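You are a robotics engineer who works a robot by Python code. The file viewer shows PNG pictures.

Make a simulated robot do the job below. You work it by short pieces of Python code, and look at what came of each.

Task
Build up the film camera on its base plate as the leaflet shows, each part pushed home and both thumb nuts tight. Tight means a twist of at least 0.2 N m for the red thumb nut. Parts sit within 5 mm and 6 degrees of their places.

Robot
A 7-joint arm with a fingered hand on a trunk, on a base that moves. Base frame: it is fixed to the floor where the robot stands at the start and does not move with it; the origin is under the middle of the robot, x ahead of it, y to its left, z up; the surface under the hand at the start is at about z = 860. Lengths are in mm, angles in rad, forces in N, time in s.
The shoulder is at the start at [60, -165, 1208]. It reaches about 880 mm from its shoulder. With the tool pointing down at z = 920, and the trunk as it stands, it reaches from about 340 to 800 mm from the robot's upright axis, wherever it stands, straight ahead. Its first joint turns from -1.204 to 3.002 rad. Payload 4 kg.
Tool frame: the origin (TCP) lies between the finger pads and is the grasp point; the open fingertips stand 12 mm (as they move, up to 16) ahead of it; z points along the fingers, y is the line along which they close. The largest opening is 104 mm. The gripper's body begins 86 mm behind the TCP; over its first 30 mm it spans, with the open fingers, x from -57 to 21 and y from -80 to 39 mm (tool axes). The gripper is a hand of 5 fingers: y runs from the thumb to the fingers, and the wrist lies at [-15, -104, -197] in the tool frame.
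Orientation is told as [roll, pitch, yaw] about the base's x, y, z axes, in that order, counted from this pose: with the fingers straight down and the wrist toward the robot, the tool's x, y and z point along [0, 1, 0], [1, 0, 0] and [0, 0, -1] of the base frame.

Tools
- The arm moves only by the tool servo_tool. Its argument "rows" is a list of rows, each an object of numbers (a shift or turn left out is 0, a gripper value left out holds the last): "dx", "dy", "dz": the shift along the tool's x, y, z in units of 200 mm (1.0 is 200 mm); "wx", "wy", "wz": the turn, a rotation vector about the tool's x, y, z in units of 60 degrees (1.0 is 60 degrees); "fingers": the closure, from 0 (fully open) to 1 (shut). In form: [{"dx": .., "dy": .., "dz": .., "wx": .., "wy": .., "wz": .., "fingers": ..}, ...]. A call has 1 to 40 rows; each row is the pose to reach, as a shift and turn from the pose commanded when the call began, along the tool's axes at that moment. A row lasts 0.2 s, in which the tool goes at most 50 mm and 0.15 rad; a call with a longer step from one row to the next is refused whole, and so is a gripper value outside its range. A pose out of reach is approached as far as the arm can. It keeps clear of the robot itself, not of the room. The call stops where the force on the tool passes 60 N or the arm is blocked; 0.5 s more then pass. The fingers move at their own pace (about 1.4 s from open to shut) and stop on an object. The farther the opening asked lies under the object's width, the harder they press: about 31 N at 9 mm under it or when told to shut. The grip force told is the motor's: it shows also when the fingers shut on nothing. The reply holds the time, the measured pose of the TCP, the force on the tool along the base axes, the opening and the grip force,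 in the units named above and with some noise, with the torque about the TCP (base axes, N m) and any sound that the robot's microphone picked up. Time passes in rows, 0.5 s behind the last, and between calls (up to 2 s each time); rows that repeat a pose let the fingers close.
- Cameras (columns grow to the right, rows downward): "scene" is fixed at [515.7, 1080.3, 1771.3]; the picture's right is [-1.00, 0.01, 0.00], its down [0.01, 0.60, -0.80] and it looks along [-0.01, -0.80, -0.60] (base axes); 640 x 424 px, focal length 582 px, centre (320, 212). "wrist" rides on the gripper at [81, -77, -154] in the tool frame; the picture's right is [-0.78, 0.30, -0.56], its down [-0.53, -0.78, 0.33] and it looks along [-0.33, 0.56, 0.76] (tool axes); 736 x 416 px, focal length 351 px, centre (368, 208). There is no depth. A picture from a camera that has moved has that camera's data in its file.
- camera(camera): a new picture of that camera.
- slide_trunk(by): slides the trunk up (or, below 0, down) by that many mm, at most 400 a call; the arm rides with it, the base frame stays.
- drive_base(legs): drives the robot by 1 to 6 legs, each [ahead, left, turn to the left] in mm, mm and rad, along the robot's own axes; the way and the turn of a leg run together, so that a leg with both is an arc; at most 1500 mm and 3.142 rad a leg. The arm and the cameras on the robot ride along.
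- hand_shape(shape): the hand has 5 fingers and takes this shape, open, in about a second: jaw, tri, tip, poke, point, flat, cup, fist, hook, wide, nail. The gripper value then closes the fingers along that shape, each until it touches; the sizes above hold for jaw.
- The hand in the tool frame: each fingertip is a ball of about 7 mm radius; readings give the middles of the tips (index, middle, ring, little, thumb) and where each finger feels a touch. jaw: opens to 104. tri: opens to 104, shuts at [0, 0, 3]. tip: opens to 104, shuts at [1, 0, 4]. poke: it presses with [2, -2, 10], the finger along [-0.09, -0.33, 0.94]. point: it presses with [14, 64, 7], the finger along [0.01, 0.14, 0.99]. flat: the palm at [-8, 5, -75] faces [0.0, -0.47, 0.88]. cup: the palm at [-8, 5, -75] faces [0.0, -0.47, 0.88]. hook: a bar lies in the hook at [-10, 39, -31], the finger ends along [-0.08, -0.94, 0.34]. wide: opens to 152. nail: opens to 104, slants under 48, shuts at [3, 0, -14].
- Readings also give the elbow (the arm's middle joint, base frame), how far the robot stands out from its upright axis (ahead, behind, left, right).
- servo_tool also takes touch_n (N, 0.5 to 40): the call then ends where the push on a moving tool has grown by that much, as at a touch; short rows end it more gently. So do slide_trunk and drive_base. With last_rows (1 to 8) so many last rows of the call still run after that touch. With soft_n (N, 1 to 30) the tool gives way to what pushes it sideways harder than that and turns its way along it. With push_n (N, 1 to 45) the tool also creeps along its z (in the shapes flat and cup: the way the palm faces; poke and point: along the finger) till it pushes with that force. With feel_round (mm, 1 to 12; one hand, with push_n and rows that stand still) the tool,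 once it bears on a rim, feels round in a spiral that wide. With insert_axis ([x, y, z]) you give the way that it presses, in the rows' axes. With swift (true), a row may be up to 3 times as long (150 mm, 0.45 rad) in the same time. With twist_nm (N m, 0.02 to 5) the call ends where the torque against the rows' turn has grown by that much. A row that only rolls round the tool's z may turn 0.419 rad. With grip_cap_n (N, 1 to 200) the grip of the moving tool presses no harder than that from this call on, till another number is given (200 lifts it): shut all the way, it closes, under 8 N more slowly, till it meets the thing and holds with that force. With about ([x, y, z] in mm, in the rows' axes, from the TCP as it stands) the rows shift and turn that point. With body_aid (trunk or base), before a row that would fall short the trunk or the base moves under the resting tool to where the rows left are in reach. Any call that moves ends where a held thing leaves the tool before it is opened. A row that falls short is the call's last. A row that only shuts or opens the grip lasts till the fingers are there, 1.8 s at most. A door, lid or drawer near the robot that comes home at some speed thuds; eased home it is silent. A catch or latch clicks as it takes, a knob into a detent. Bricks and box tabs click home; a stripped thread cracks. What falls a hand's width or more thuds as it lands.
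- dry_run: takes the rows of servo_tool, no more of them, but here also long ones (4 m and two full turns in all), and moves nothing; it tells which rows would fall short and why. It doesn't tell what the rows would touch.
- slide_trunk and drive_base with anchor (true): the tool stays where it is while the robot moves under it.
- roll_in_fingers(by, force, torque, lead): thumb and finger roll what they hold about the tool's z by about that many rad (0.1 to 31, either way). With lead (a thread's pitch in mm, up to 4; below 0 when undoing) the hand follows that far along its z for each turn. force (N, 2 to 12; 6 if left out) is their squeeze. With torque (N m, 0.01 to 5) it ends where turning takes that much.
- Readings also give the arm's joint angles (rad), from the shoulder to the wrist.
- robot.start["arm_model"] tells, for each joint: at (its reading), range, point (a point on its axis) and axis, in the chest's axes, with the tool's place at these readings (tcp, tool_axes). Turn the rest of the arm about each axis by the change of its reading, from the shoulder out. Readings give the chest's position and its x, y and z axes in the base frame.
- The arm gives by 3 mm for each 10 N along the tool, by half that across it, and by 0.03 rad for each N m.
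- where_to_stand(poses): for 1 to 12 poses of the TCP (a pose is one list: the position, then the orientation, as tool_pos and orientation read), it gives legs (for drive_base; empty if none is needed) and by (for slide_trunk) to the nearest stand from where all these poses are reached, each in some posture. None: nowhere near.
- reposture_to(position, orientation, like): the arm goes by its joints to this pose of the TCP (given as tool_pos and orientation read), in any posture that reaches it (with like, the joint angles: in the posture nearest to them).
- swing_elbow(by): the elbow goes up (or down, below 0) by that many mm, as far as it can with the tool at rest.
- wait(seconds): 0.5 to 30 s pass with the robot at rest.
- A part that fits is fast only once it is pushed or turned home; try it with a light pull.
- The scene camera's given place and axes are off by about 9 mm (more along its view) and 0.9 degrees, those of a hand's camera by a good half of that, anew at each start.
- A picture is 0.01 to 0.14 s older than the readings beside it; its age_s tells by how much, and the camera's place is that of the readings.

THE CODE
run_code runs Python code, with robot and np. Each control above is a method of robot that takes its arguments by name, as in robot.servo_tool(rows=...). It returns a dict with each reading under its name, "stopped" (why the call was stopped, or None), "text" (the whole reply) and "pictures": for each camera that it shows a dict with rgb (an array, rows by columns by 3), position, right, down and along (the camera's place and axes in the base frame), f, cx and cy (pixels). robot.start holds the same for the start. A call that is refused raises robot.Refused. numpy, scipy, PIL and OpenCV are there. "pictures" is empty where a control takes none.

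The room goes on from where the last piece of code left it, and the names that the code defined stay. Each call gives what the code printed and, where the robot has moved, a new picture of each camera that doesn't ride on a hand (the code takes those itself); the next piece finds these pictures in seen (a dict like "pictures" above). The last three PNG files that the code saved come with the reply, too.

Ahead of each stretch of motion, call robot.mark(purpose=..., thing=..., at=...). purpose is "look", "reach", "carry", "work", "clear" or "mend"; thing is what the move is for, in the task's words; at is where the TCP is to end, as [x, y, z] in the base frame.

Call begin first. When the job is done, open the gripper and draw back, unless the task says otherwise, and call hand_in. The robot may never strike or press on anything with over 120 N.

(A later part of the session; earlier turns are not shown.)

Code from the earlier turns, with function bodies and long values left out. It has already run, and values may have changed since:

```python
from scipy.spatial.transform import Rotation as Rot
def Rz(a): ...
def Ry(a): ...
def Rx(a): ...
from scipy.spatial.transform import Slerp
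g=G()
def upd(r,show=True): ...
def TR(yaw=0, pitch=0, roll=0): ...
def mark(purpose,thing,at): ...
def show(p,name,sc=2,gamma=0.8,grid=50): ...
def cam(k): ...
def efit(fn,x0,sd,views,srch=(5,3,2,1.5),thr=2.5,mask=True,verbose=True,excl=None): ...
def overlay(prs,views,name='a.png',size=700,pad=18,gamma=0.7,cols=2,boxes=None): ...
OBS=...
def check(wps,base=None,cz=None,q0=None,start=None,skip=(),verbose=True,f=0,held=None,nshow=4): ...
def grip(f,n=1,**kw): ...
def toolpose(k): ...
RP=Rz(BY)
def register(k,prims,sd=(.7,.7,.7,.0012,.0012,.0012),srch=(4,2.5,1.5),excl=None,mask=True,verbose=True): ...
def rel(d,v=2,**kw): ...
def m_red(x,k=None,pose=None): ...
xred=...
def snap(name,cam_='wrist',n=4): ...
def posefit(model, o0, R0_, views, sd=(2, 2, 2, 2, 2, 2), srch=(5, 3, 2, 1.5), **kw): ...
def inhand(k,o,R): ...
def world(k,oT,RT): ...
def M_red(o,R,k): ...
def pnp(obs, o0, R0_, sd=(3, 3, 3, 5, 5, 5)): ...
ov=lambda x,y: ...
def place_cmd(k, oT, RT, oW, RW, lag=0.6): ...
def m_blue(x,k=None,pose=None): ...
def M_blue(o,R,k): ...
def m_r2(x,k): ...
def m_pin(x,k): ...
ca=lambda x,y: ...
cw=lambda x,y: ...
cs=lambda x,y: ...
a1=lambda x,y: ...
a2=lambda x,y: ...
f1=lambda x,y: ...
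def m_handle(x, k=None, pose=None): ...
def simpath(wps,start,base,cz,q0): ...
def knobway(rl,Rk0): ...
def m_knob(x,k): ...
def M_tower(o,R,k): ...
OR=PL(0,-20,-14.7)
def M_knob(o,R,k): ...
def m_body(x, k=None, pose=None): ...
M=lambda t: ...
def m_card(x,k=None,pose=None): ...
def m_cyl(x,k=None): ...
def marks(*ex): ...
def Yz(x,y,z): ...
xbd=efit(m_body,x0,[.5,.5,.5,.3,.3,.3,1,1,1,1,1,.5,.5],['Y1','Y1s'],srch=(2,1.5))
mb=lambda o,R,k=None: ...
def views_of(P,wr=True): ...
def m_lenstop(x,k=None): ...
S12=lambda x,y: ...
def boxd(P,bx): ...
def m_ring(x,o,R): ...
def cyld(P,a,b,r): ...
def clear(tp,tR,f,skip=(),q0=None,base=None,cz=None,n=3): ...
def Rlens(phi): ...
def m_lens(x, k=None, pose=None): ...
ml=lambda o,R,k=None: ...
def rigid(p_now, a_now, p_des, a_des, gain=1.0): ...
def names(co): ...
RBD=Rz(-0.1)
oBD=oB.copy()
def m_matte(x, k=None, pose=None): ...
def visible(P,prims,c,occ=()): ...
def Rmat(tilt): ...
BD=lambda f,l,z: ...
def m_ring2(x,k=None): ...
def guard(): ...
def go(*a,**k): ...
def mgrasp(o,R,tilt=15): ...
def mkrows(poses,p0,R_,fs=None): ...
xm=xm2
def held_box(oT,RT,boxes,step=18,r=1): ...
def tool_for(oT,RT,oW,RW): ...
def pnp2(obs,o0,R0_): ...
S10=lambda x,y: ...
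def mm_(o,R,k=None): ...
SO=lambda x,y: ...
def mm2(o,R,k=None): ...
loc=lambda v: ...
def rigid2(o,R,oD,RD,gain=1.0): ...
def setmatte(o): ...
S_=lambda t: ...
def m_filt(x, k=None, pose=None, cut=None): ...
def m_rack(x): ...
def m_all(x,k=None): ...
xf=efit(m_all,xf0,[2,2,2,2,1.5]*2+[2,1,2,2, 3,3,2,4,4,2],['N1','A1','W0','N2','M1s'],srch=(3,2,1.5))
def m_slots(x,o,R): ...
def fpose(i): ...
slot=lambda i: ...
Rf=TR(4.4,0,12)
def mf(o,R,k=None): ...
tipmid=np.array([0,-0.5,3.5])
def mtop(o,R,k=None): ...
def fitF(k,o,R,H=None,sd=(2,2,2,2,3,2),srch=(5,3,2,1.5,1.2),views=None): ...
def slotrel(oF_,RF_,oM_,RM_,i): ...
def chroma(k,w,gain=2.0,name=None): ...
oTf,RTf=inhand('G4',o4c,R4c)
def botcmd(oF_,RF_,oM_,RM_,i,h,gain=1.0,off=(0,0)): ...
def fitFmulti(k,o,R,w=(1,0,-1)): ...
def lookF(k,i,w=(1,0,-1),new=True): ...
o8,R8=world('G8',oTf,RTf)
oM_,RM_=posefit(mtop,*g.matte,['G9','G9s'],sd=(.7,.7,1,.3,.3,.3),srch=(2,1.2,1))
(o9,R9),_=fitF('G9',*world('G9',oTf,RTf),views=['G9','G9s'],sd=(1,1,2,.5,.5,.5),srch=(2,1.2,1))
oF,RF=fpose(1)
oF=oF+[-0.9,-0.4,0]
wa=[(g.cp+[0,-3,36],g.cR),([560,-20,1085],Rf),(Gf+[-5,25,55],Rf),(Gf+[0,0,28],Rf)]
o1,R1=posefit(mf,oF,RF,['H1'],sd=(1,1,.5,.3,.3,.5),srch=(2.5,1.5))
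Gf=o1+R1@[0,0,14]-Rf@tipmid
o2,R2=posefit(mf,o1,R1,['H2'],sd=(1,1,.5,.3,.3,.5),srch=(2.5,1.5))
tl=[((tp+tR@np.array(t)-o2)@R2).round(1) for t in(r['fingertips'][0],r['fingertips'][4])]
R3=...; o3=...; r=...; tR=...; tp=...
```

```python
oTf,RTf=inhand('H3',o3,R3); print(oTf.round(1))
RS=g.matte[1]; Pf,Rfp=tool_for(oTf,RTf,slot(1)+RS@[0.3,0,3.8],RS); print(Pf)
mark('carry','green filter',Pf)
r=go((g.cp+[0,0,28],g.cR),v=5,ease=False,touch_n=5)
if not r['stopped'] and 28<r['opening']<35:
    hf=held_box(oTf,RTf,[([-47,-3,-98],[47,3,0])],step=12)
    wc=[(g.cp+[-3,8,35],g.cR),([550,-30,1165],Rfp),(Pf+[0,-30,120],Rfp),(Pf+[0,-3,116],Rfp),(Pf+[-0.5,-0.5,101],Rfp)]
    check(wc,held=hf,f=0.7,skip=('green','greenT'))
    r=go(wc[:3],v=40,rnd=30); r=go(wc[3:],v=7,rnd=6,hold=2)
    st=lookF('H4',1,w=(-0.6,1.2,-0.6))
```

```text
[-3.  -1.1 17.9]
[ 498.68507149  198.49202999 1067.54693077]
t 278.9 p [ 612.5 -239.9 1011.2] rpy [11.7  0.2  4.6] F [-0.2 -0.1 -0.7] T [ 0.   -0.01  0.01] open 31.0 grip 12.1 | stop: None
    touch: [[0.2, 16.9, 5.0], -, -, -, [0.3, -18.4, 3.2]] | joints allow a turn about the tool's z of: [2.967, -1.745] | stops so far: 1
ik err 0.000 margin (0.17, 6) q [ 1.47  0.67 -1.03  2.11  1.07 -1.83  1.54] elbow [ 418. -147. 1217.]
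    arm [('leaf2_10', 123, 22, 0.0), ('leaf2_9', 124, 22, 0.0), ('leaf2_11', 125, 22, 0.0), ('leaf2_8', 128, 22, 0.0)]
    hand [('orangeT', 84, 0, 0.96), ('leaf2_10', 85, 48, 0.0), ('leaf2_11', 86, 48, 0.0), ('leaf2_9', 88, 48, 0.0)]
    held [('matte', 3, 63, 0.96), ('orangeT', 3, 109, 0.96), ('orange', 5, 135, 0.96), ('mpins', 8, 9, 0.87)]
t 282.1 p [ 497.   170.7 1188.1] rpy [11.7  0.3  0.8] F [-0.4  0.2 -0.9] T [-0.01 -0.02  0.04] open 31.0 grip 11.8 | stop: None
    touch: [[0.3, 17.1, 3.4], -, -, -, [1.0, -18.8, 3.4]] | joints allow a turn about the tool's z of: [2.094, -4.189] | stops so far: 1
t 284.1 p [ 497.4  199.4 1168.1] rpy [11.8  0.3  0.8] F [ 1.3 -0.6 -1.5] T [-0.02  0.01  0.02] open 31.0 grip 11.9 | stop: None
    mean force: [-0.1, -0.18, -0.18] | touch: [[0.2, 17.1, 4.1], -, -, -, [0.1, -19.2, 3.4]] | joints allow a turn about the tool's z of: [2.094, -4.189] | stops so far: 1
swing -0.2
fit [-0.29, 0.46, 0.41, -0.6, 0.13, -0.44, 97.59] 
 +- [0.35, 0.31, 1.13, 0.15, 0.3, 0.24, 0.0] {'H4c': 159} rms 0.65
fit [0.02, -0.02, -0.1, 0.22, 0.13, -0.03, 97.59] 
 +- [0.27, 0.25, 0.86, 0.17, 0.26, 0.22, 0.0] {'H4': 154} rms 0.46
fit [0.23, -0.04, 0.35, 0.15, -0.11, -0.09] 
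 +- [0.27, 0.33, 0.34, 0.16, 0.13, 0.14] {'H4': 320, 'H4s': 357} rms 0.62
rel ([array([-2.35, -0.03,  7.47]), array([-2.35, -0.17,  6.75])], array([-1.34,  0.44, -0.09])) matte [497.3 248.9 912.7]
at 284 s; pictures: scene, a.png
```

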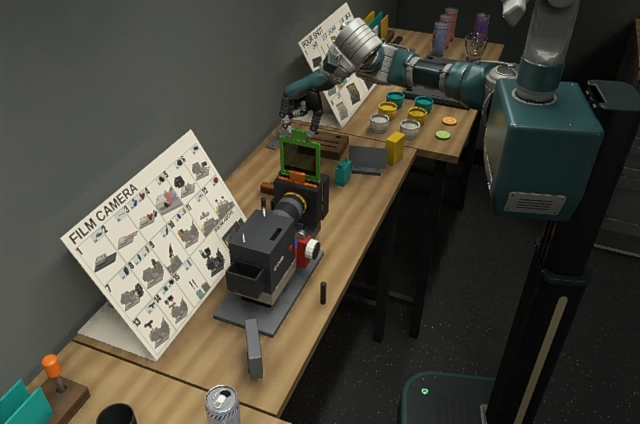

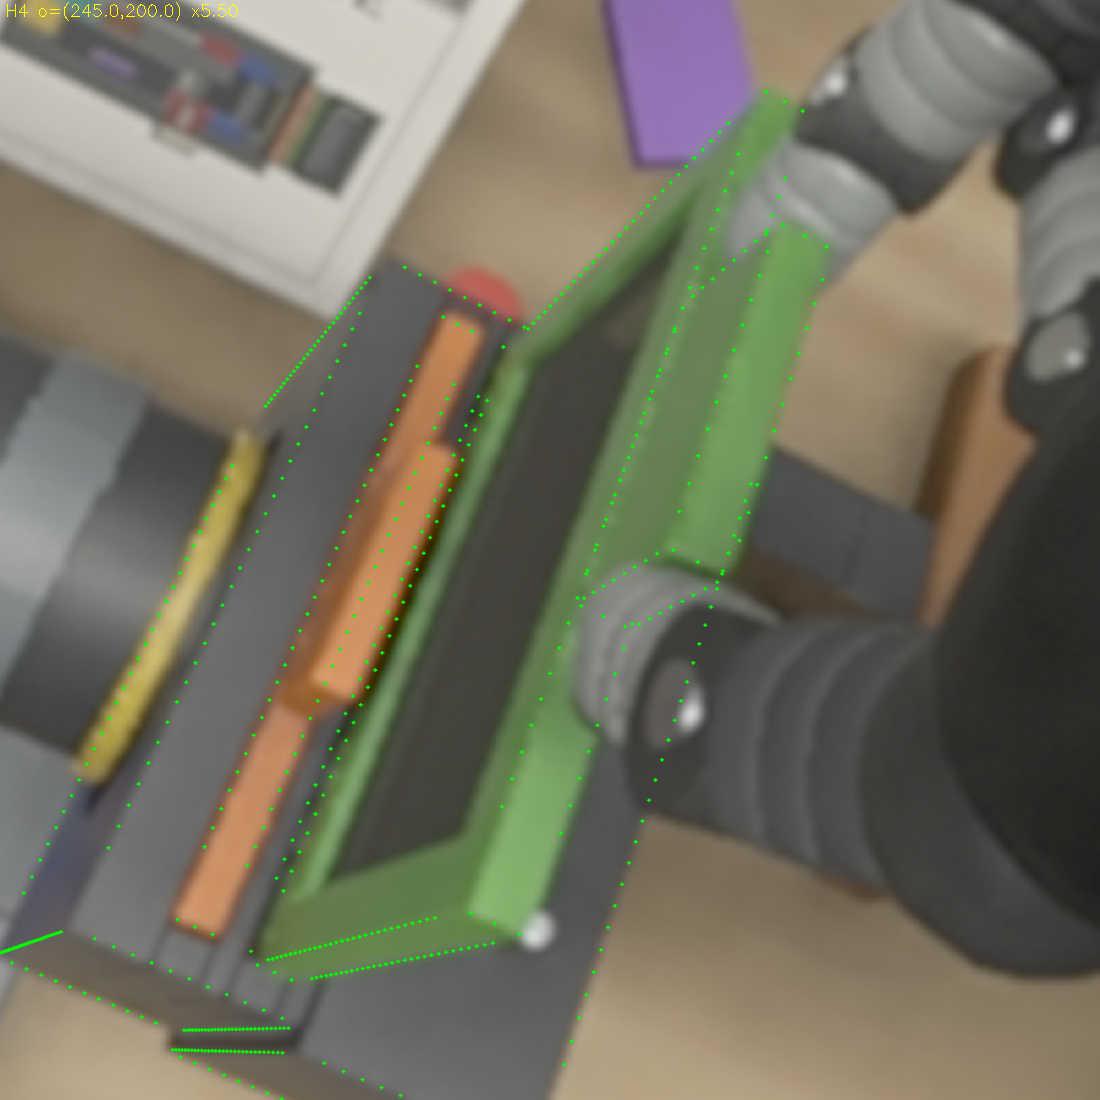

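```python
mark('work','green filter',Pf)
Rn=Ry(-0.3)@g.cR; P1=g.cp+[2.0,-0.4,-3]
r=go([(P1,Rn),(P1+[0,0.1,-15],Rn)],v=1.8,rnd=1,ease=False,touch_n=2.5)
if not r['stopped']:
    r=go((g.cp+[0,-0.2,-90],g.cR),v=5,ease=False,touch_n=6); print(r['fingertips'])
    snap('H5'); snap('H5s','scene',6)
    register('H5',m_body(xbd,pose=(oBD,RBD))+m_red(xred,'H5',(OR,RP))[1:2],sd=(1,1,1,.002,.002,.002))
    g.occ=[]; oM_,RM_=posefit(mtop,*g.matte,['H5','H5s'],sd=(.7,.7,1,.3,.3,.3),srch=(2,1.2,1))
    g.occ=[('box',oM_,RM_,[-52,-56,30],[52,-22,xm[10]+0.5])]; (o9,R9),_=fitF('H5',*world('H5',oTf,RTf),views=['H5'],sd=(1,1,2,.5,.5,.5),srch=(2,1.2,1))
    print(oM_.round(1),'shoulder over top',(((o9-oM_)@RM_)-[0,0,xm[10]]).round(1))
    overlay(lambda k:mf(o9,R9),['H5','H5s'],size=800,gamma=0.6,boxes={'H5':(290,200,420,400),'H5s':(270,160,325,200)}); g.occ=[]
else: st=lookF('H5',1,w=(-0.6,1.2,-0.6))
```

```text
t 287.3 p [ 498.4  198.9 1148.6] rpy [12.2 -0.1  0.9] F [-0.3  0.2 -1. ] T [-0.01  0.02 -0.04] open 31.0 grip 12.1 | stop: None
    touch: [[-0.1, 16.7, 4.7], -, -, -, [0.1, -19.0, 2.6]] | joints allow a turn about the tool's z of: [2.094, -4.189] | stops so far: 1
t 291.9 p [ 497.7  195.6 1065.1] rpy [12.2 -0.1  0.9] F [0.6 0.1 1.1] T [-0.01 -0.    0.  ] open 31.6 grip 11.8 | stop: stopped in row 19: the force on the tool changed by as much as was asked; the commanded pose now lies on the row's line, as far along as the tool got
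    touch: [[0.2, 18.0, 3.8], -, -, -, [0.1, -19.3, 2.9]] | joints allow a turn about the tool's z of: [1.396, -4.363] | stops so far: 1 | stopped in row 19: the force on the tool changed by as much as was asked; the commanded pose now lies on the row's line, as far along as the tool got
[[-0.4, 21.1, 4.2], [-8.0, -2.3, -58.0], [-24.3, -4.8, -64.7], [-37.1, -6.1, -70.7], [-0.3, -24.9, 2.9]]
registered H5 [ 0.12 -0.35  1.4 ] [-0.17  0.13 -0.22]
fit [-0.9, -0.94, -0.39, 0.1, 0.17, 0.12] 
 +- [0.21, 0.29, 0.32, 0.14, 0.1, 0.13] {'H5': 248, 'H5s': 417} rms 0.68
fit [-0.2, -0.04, -0.13, 0.03, -0.05, -0.32, 97.59] 
 +- [0.57, 0.89, 2.86, 0.73, 0.97, 0.62, 0.0] {'H5': 33} rms 0.41
[496.2 248.  911.9] shoulder over top [ -0.4 -49.7   2.7]
at 292 s; pictures: scene, a.png
```

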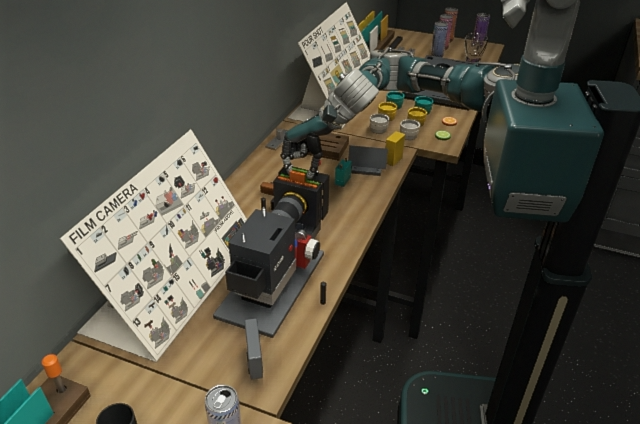

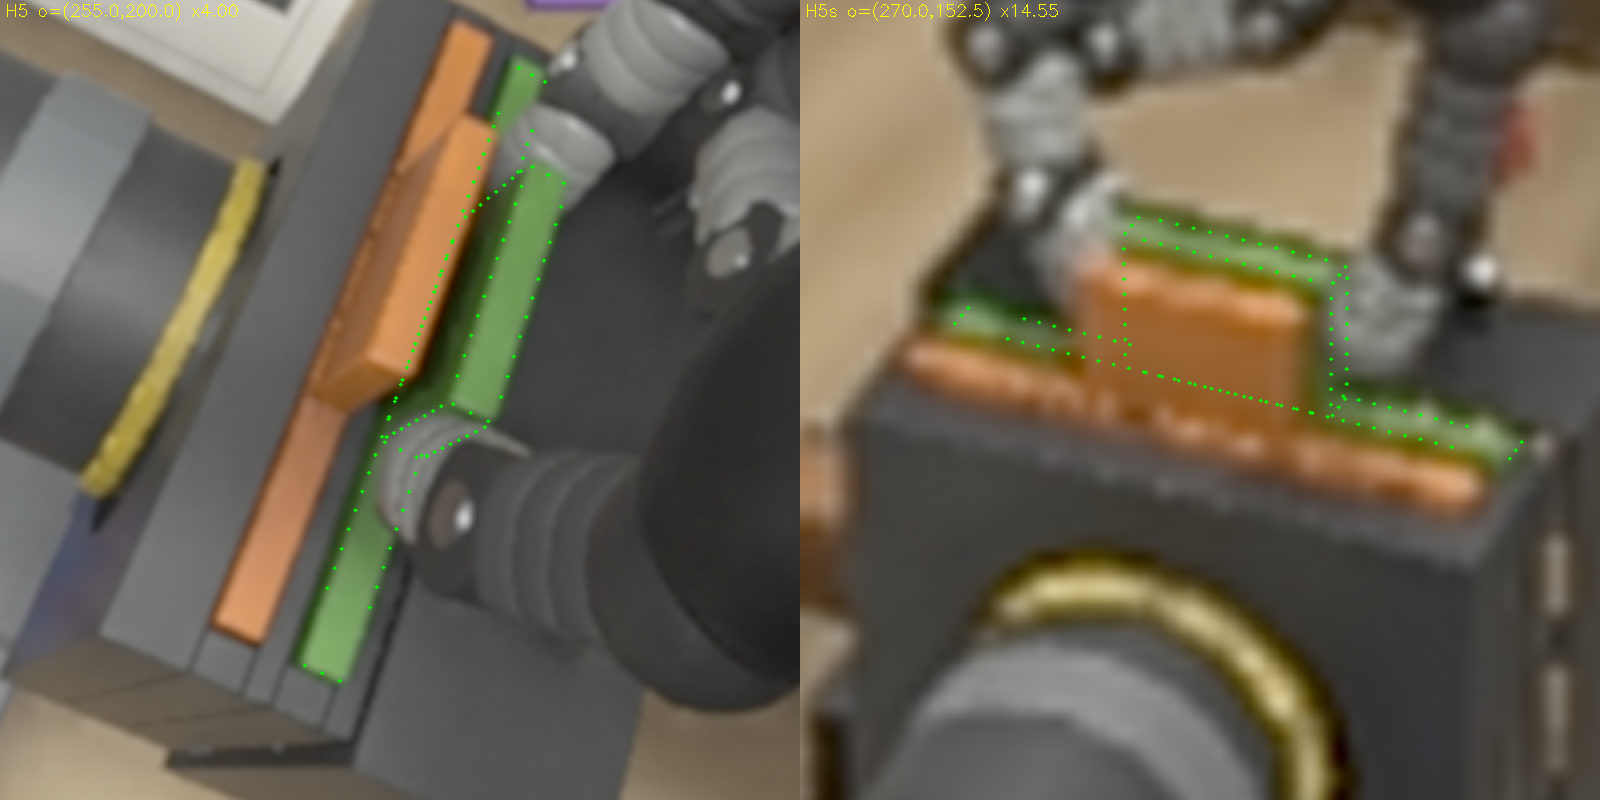

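```python
OBS['green']=(o9,R9,[-47,-3,-80],[47,3,0]); OBS['greenT']=(o9,R9,[-17.5,-3,0],[17.5,3,24.5]); g.green=(o9,R9)
print(views_of([450,-175,890]))
def m_flag(x,k=None,pose=None):
    # origin: between the holes, on the underside
    f,l,yaw,sw,s0,s1,sh,bw,by,bz,ang,bL,bt,hs,hr=x; o=np.array([f,l,860.]); R=Rz(yaw)
    if pose is not None: o,R=pose
    P=[('box',o,R,[-sw/2,s0,0],[sw/2,s1,sh]),('box',o+R@[0,by,bz],R@Rx(ang),[-bw/2,-bt,0],[bw/2,0,bL])]
    return P+[('circ',o+R@[s*hs,0,sh],R[:,2],hr) for s in(-1,1)]
xg0=np.array([448.4,-162.2,13.3,85,-13,12,14,109,-9,14,19,57,3,31.7,3.4])
vg=['A1','W0','N1','Y7s','Y4','H4s']
overlay(lambda k:m_flag(xg0),vg,size=620,cols=3,gamma=0.6)
```

```text
[('A1', [219.0, 325.0], 421, ''), ('Y1', [460.0, 355.0], 391, 'hand'), ('Y2', [493.0, 351.0], 365, 'hand'), ('Y3', [469.0, 355.0], 383, 'hand'), ('Y4', [450.0, 374.0], 396, 'hand'), ('N1', [205.0, 412.0], 261, '')]
at 292 s; pictures: a.png
```

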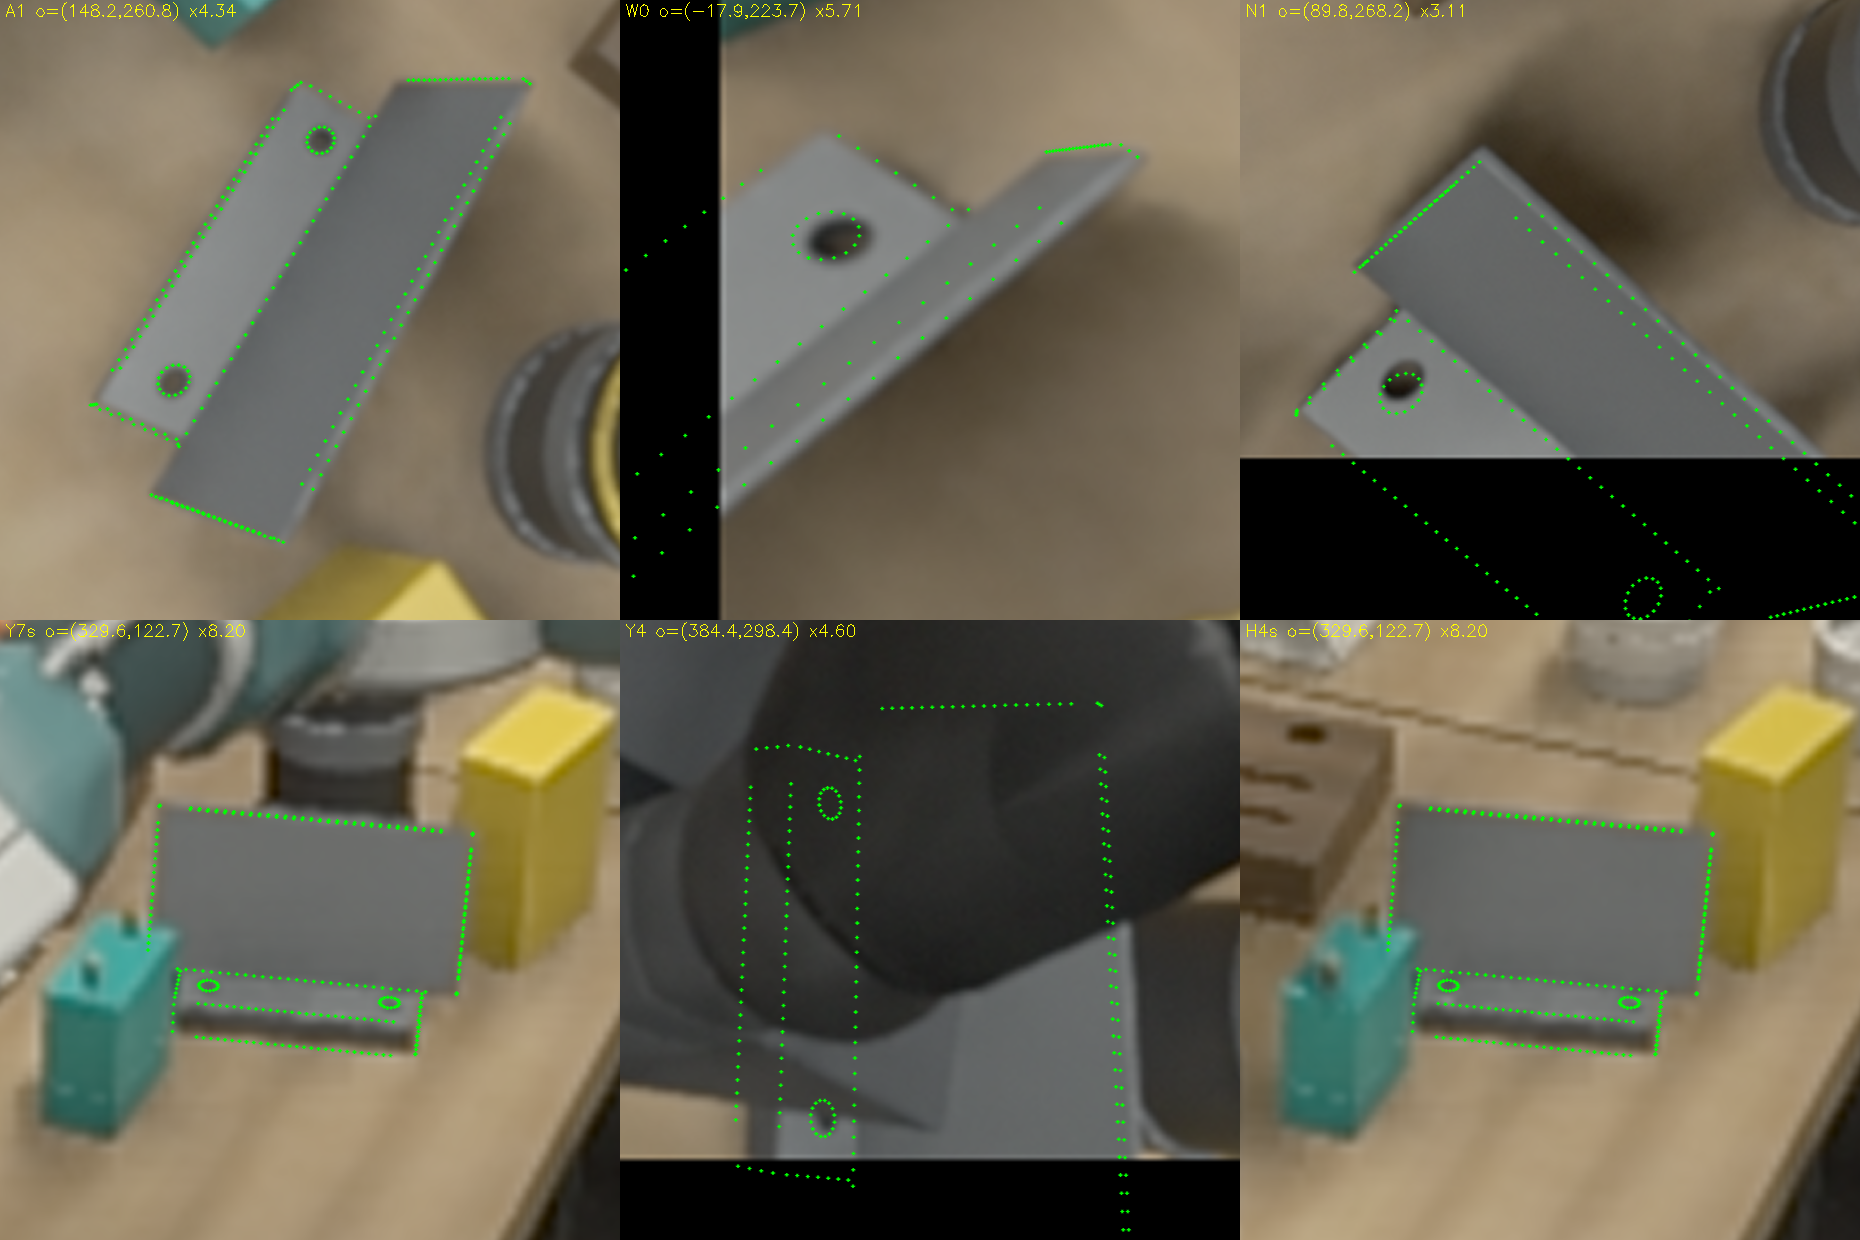

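```python
vg=['A1','W0','N1','Y7s','H4s']
xg=efit(m_flag,xg0,[2,2,1,2,.5,2,2,2,2,.5,2,2,1,1,1],vg,srch=(3,2,1.5))
overlay(lambda k:m_flag(xg),vg[:4],size=600,cols=2,gamma=0.6)
oG=np.array([xg[0],xg[1],860.]); RG=Rz(xg[2])
def fl_grasp(o,R,d=13):
    Rb=R@Rx(xg[10]); p=o+R@[0,xg[8],xg[9]]+Rb@[0,-xg[12]/2,xg[11]-d]; Rt=Rb@TR(90); return p-Rt[:,2]*3.5,Rt
OBS['flag']=(oG+RG@[0,xg[8],xg[9]],RG@Rx(xg[10]),[-55,-3,0],[55,0,xg[11]]); OBS['flagb']=(oG,RG,[-42,-13,0],[42,12,14])
oGp=g.matte[0]+g.matte[1]@[0,-xm[16],xm[14]]; print(oGp)
g.shape='tri'
for P,R in(fl_grasp(oG,RG),fl_grasp(oGp,g.matte[1]),fl_grasp(oGp+[0,0,30],g.matte[1])):
    q,e,m,o=clear(P,R,0.7,skip=('flag',),q0=[.6,1.2,-.7,1.8,1.7,-1.1,-.8]); print(P.round(),e,m,q.round(2),o)
g.shape='tip'
```

```text
fit [449.1, -162.58, 12.85, 83.58, -12.75, 11.7, 10.32, 110.95, -8.9, 12.83, 20.1, 59.42, 1.51, 32.01, 3.0] 
 +- [0.1, 0.23, 0.18, 0.33, 0.78, 0.31, 0.42, 0.22, 0.28, 0.47, 0.31, 0.54, 0.22, 0.21, 0.15] {'A1': 270, 'W0': 84, 'N1': 129, 'Y7s': 302, 'H4s': 296} rms 0.65
[ 497.24814262  169.61443013 1048.13857171]
[ 455. -189.  919.] 0.0 0.31 [ 0.19  1.47 -0.58  1.34  2.55 -1.48 -1.99] [[(32, 'bat'), (40, 'table'), (41, 'flagb')], [(63, 'bat'), (96, 'rack'), (99, 'cups')]]
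[ 497.  142. 1107.] 0.0 0.6 [ 0.88  0.98 -0.59  1.91  1.88 -1.18 -0.59] [[(41, 'greenT'), (45, 'mpins'), (45, 'mpins2')], [(121, 'bat'), (129, 'mpins2'), (133, 'matte')]]
[ 497.  142. 1137.] 0.0 0.61 [ 0.95  0.96 -0.58  1.9   1.89 -1.23 -0.54] [[(67, 'greenT'), (71, 'orangeT'), (73, 'mpins')], [(128, 'bat'), (153, 'mpins2'), (158, 'mpins')]]
at 292 s; pictures: a.png
```

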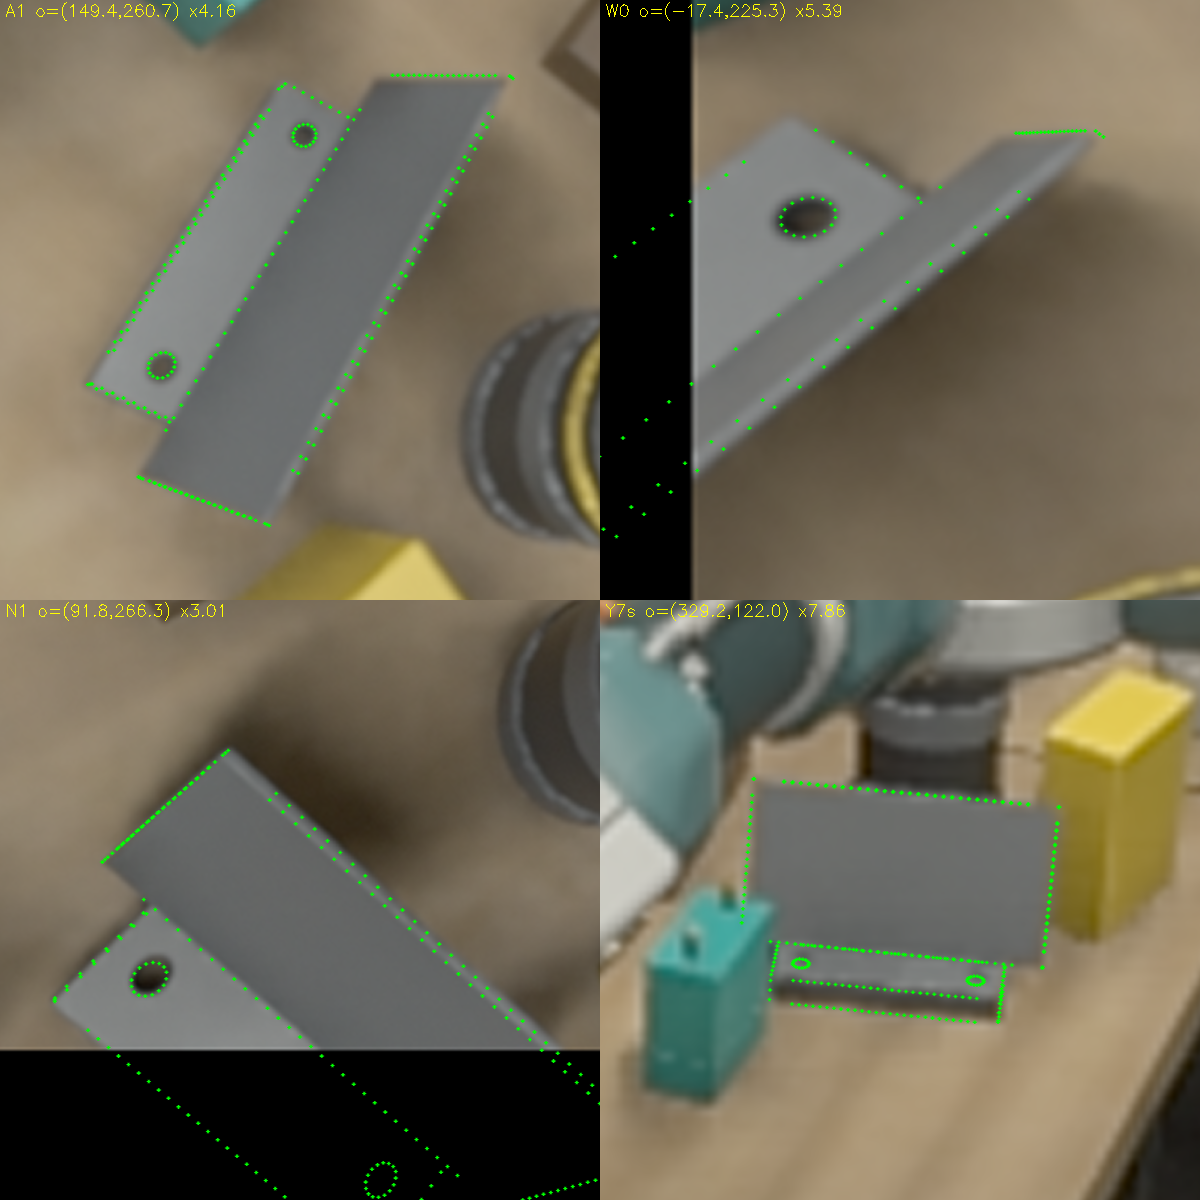

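```python
Gg,Rg=fl_grasp(oG,RG,d=16); Hg=Gg-Rg[:,2]*42
mark('clear','green filter',g.p+[0,0,40])
r=grip(0.5)
mark('reach','top flag',Gg)
r=go([(g.cp+[0,-3,30],g.cR),(np.array([495,120,1110.]),TR(18,0,10))],v=35,rnd=15)
r=upd(robot.hand_shape(shape='tri')); g.shape='tri'; g.f=0
sl_=Slerp([0,1],Rot.from_matrix([g.cR,Rg])); S_=lambda t:sl_(t).as_matrix()
wa=[(np.array([475,-100,1050.]),S_(0.7)),(Hg+[0,0,25],Rg),(Hg,Rg)]
check(wa,f=0.4); r=go(wa,dry=True)
if 'every row' in r['text']:
    r=go(wa,v=42,f=0.66,fspan=(0,0.7)); print(r['fingertips'],g.q)
    snap('J1'); overlay(m_flag(xg),['J1'],size=900,gamma=0.6)
```

```text
t 293.6 p [ 497.6  195.7 1064.6] rpy [12.2 -0.1  0.9] F [0.1 0.1 0.4] T [-0.02  0.04 -0.01] open 51.6 grip 0.1 | stop: None
    mean force: [0.2, -0.08, 0.63] | joints allow a turn about the tool's z of: [1.396, -4.363] | stops so far: 1
t 295.1 p [ 496.   121.1 1108.1] rpy [ 9.8 -0.1 17.4] F [ 0.5  0.2 -0.1] T [-0.03 -0.01 -0.01] open 51.7 grip 0.1 | stop: None
    joints allow a turn about the tool's z of: [2.443, -3.84] | stops so far: 1
t 296.0 p [ 495.7  121.2 1107.6] rpy [ 9.8 -0.1 17.4] F [-0.4  0.1 -0.3] T [ 0.04 -0.01 -0.02] open 97.4 grip 0.1 | stop: None
    stops so far: 1
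ik err 0.000 margin (0.23, 5) q [ 0.98  1.55 -1.37  1.34  2.63 -1.52 -1.99] elbow [ 211. -348. 1222.]
    arm [('bat', 94, 22, 0.95), ('flag', 105, 22, 0.95), ('cups', 121, 22, 0.95), ('leaf2_8', 122, 16, 0.95)]
    hand [('flag', 37, 52, 0.95), ('bat', 39, 52, 0.95), ('mpins2', 47, 0, 0.0), ('matte', 53, 0, 0.0)]
15 rows: every row is in reach
fingertips at the last pose, as now bent (base frame): [[346.0, -303.0, 973.0], [364.0, -307.0, 972.0], [366.0, -389.0, 1005.0], [377.0, -395.0, 1012.0], [336.0, -414.0, 934.0]]
t 299.5 p [ 457.  -198.6  955.6] rpy [ 1.000e-01 -2.020e+01  1.024e+02] F [0.3 0.4 0.4] T [-0.03 -0.01  0.  ] open 35.4 grip 0.0 | stop: None
    joints allow a turn about the tool's z of: [2.443, -1.571] | stops so far: 1
[[8.1, 24.7, 4.0], [-8.4, 25.0, 3.3], [-24.7, -7.2, -54.6], [-36.8, -7.2, -61.9], [0.8, -26.3, 2.7]] [ 0.935  1.576 -1.321  1.419  2.627 -1.466 -1.958]
at 300 s; pictures: scene, a.png
```

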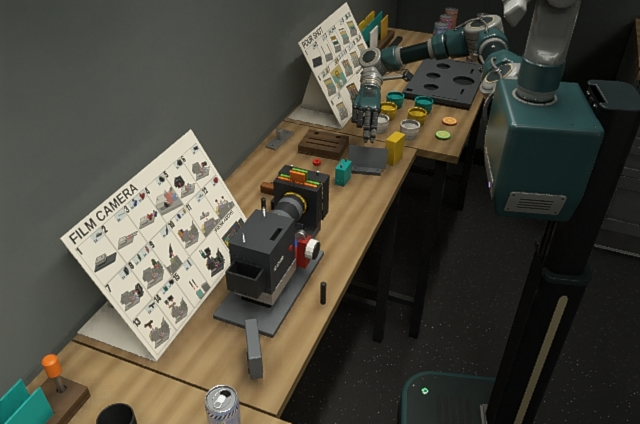

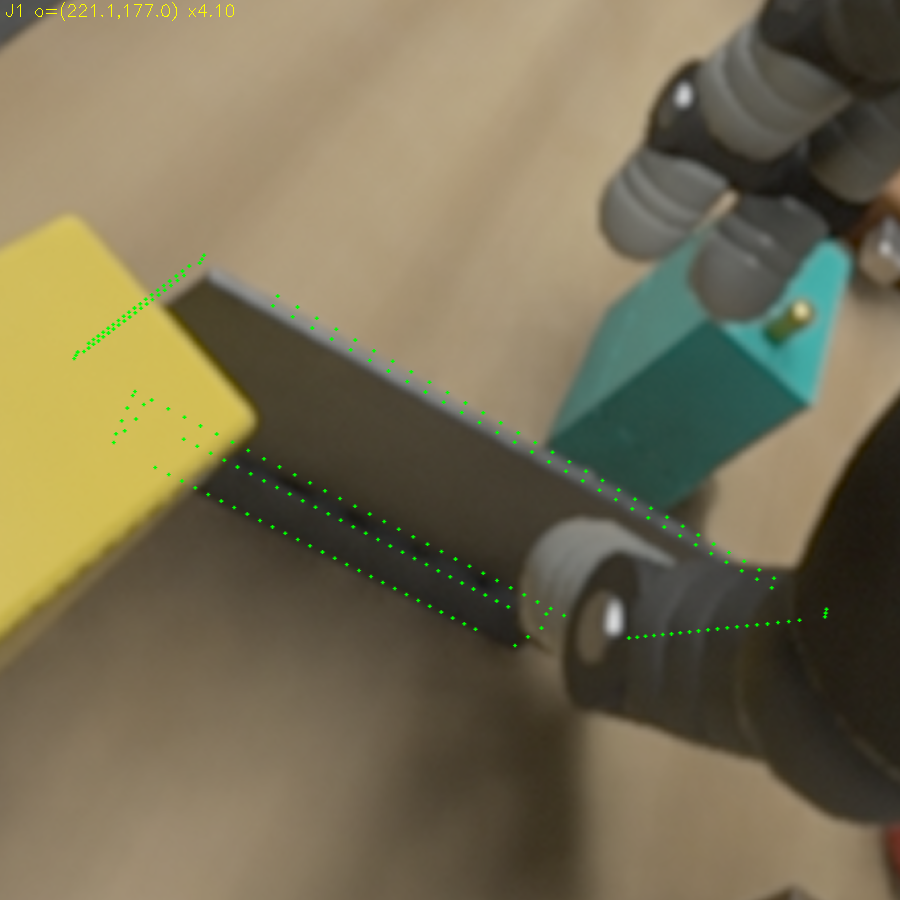

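```python
g.occ=[('box',np.array([396.8,-263.5,860]),Rz(-12),[-17,-31,0],[17,32,79])]
mg=lambda o,R,k=None:m_flag(xg,k,(o,R))
o1,R1=posefit(mg,oG,RG,['J1'],sd=(1.5,1.5,.5,.3,.3,1),srch=(4,2.5,1.5)); print(o1-oG)
xg=efit(lambda x,k:m_flag(x,k,(o1,R1)) if k=='J1' else m_flag(x),xg,[.5,.5,.5,1,1,1,1,1,1,.5,.5,1,1,.3,.3],vg+['J1'],srch=(2,1.5,1.2))
overlay(mg(o1,R1),['J1'],size=800,gamma=0.6,name='b.png')
Gg,Rg=fl_grasp(o1,R1,d=16)
r=go((Gg-(g.p-g.cp)*0.5,Rg),v=14,touch_n=4)
if not r['stopped']:
    r=grip(1.0,grip_cap_n=14); print(r['fingertips'])
    snap('J2'); o2,R2=posefit(mg,o1,R1,['J2'],sd=(1.5,1.5,1,2,1,1),srch=(4,2.5,1.5)); overlay(mg(o2,R2),['J2'],size=800,gamma=0.6)
```

```text
fit [1.31, -0.32, 0.01, 0.08, -0.05, 0.7] 
 +- [0.91, 0.75, 0.95, 0.25, 0.53, 0.61] {'J1': 115} rms 0.65
[ 1.31486165 -0.31688295  0.00527154]
fit [449.08, -162.69, 12.98, 83.62, -12.73, 11.78, 10.62, 110.94, -8.79, 12.58, 20.08, 59.61, 1.51, 32.07, 2.94] 
 +- [0.1, 0.19, 0.18, 0.33, 0.22, 0.27, 0.34, 0.2, 0.23, 0.38, 0.19, 0.39, 0.16, 0.2, 0.15] {'A1': 264, 'W0': 83, 'N1': 124, 'Y7s': 301, 'H4s': 295, 'J1': 110} rms 0.60
t 301.7 p [ 454.3 -188.3  916.8] rpy [  0.2 -20.4 103.4] F [-0.2  0.1  0.2] T [ 0.01 -0.02  0.  ] open 35.6 grip 0.0 | stop: None
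    joints allow a turn about the tool's z of: [2.443, -1.396] | stops so far: 1
t 303.6 p [ 454.4 -188.3  917. ] rpy [  0.2 -20.4 103.4] F [-0.4 -0.3  0.7] T [ 0.02 -0.01  0.03] open 0.3 grip 14.1 | stop: None
    mean force: [0.01, -0.16, 0.17] | touch: [[9.0, -0.4, 3.3], [-8.7, -1.5, 4.4], -, -, [-0.3, -3.1, 1.8]] | joints allow a turn about the tool's z of: [2.443, -1.396] | stops so far: 1
[[8.1, 5.1, 2.3], [-9.2, 4.0, 3.6], [-25.7, -7.0, -57.0], [-36.4, -7.9, -63.1], [-0.5, -8.8, 2.1]]
fit [-0.4, -1.6, -0.39, -0.43, 0.13, -1.3] 
 +- [1.87, 1.45, 1.76, 0.59, 1.1, 1.18] {'J2': 63} rms 0.77
at 304 s; pictures: scene, b.png, a.png
```

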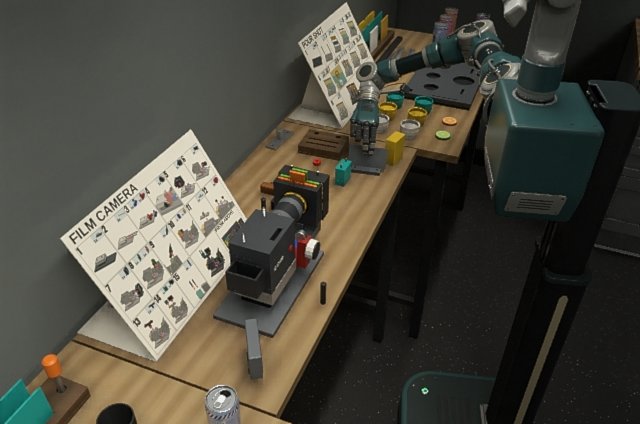

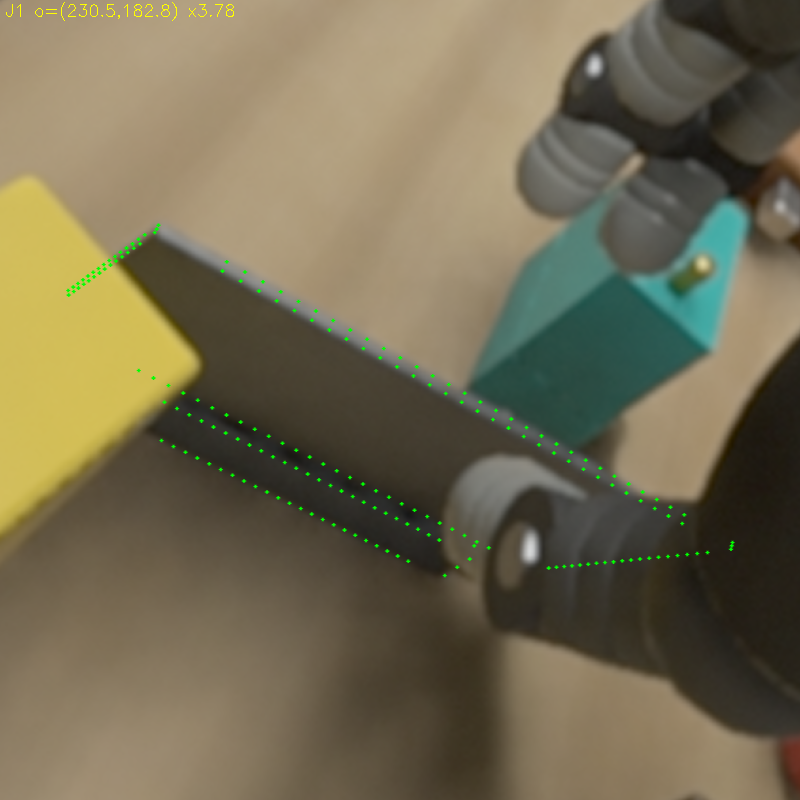

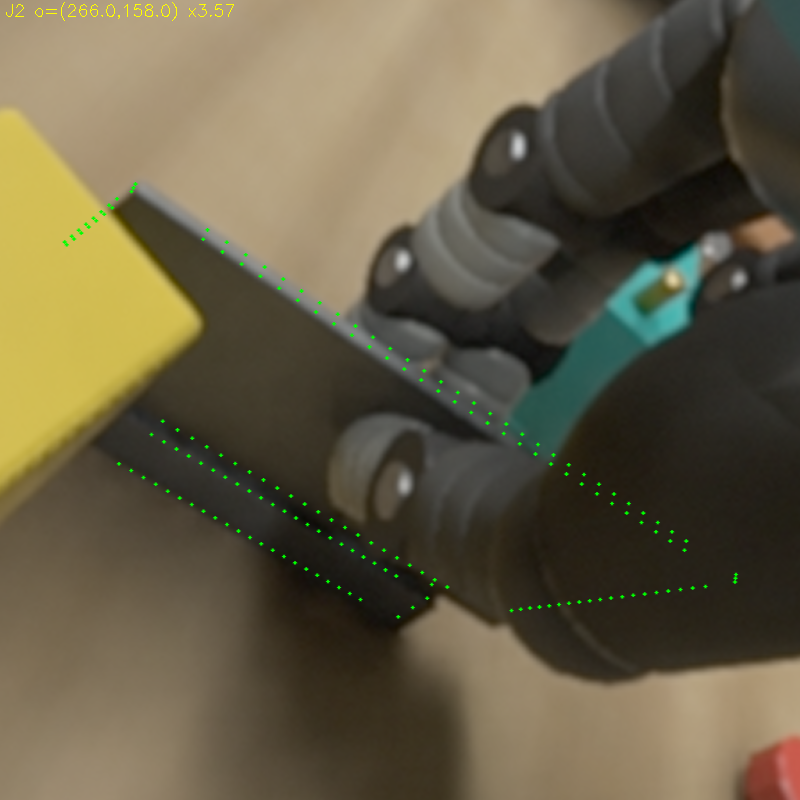

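```python
oTg,RTg=inhand('J2',o2,R2); print(oTg.round(1)); g.occ=[]
Pg,Rgp=tool_for(oTg,RTg,oGp,g.matte[1]); print(Pg)
mark('carry','top flag',Pg)
hg=held_box(oTg,RTg,[([-42,-13,0],[42,12,11]),([-55,-30,60],[55,-28,68]),([-55,-11,12],[55,-9,14])],step=10)
sl_=Slerp([0,1],Rot.from_matrix([g.cR,Rgp])); S_=lambda t:sl_(t).as_matrix()
wc=[(g.cp+[0,5,70],g.cR),(np.array([485,-20,1120.]),S_(0.7)),(Pg+[0,-25,40],Rgp),(Pg+[0,-2,26],Rgp)]
check(wc,held=hg,f=1,skip=('flag','flagb'))
r=go(wc,v=38,rnd=25,hold=1); print(r['fingertips'])
snap('J3'); snap('J3s','scene',6); show(cam('J3'),'b.png',2,gamma=0.6)
overlay(lambda k:mg(*world('J3',oTg,RTg))+m_matte(xm,k,g.matte)[1:5],['J3','J3s'],size=850,gamma=0.55,boxes={'J3':(200,150,470,400)})
```

```text
[-1.4  3.1 61.3]
[ 496.41522421  144.57349889 1104.18412544]
ik err 0.000 margin (0.23, 5) q [ 1.31  1.13 -1.11  1.9   2.15 -0.98 -0.71] elbow [ 330. -276. 1200.]
    arm [('bat', 70, 22, 0.0), ('rack', 102, 22, 0.0), ('cups', 105, 22, 0.0), ('leaf2_6', 109, 16, 0.0)]
    hand [('bat', 36, 57, 0.0), ('teal', 52, 13, 0.0), ('table', 54, 52, 0.0), ('mpins', 63, 0, 0.95)]
    held [('table', 11, 36, 0.0), ('mpins', 12, 20, 0.95), ('mpins2', 12, 32, 0.95), ('greenT', 14, 46, 0.95)]
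t 306.9 p [ 498.7  144.9 1130.1] rpy [  0.3 -20.9  90.7] F [ 0.8 -0.  -0.7] T [-0.02 -0.03  0.01] open 0.1 grip 14.1 | stop: None
    touch: [[7.9, 1.1, 2.8], [-9.7, -1.2, 3.6], -, -, [-1.4, -2.3, 3.6]] | joints allow a turn about the tool's z of: [3.142, -2.618] | stops so far: 1
[[8.1, 6.3, 2.1], [-11.5, 2.4, 4.1], [-25.0, -3.6, -66.4], [-37.0, -4.7, -71.5], [-0.6, -7.5, 3.4]]
at 307 s; pictures: scene, b.png, a.png
```

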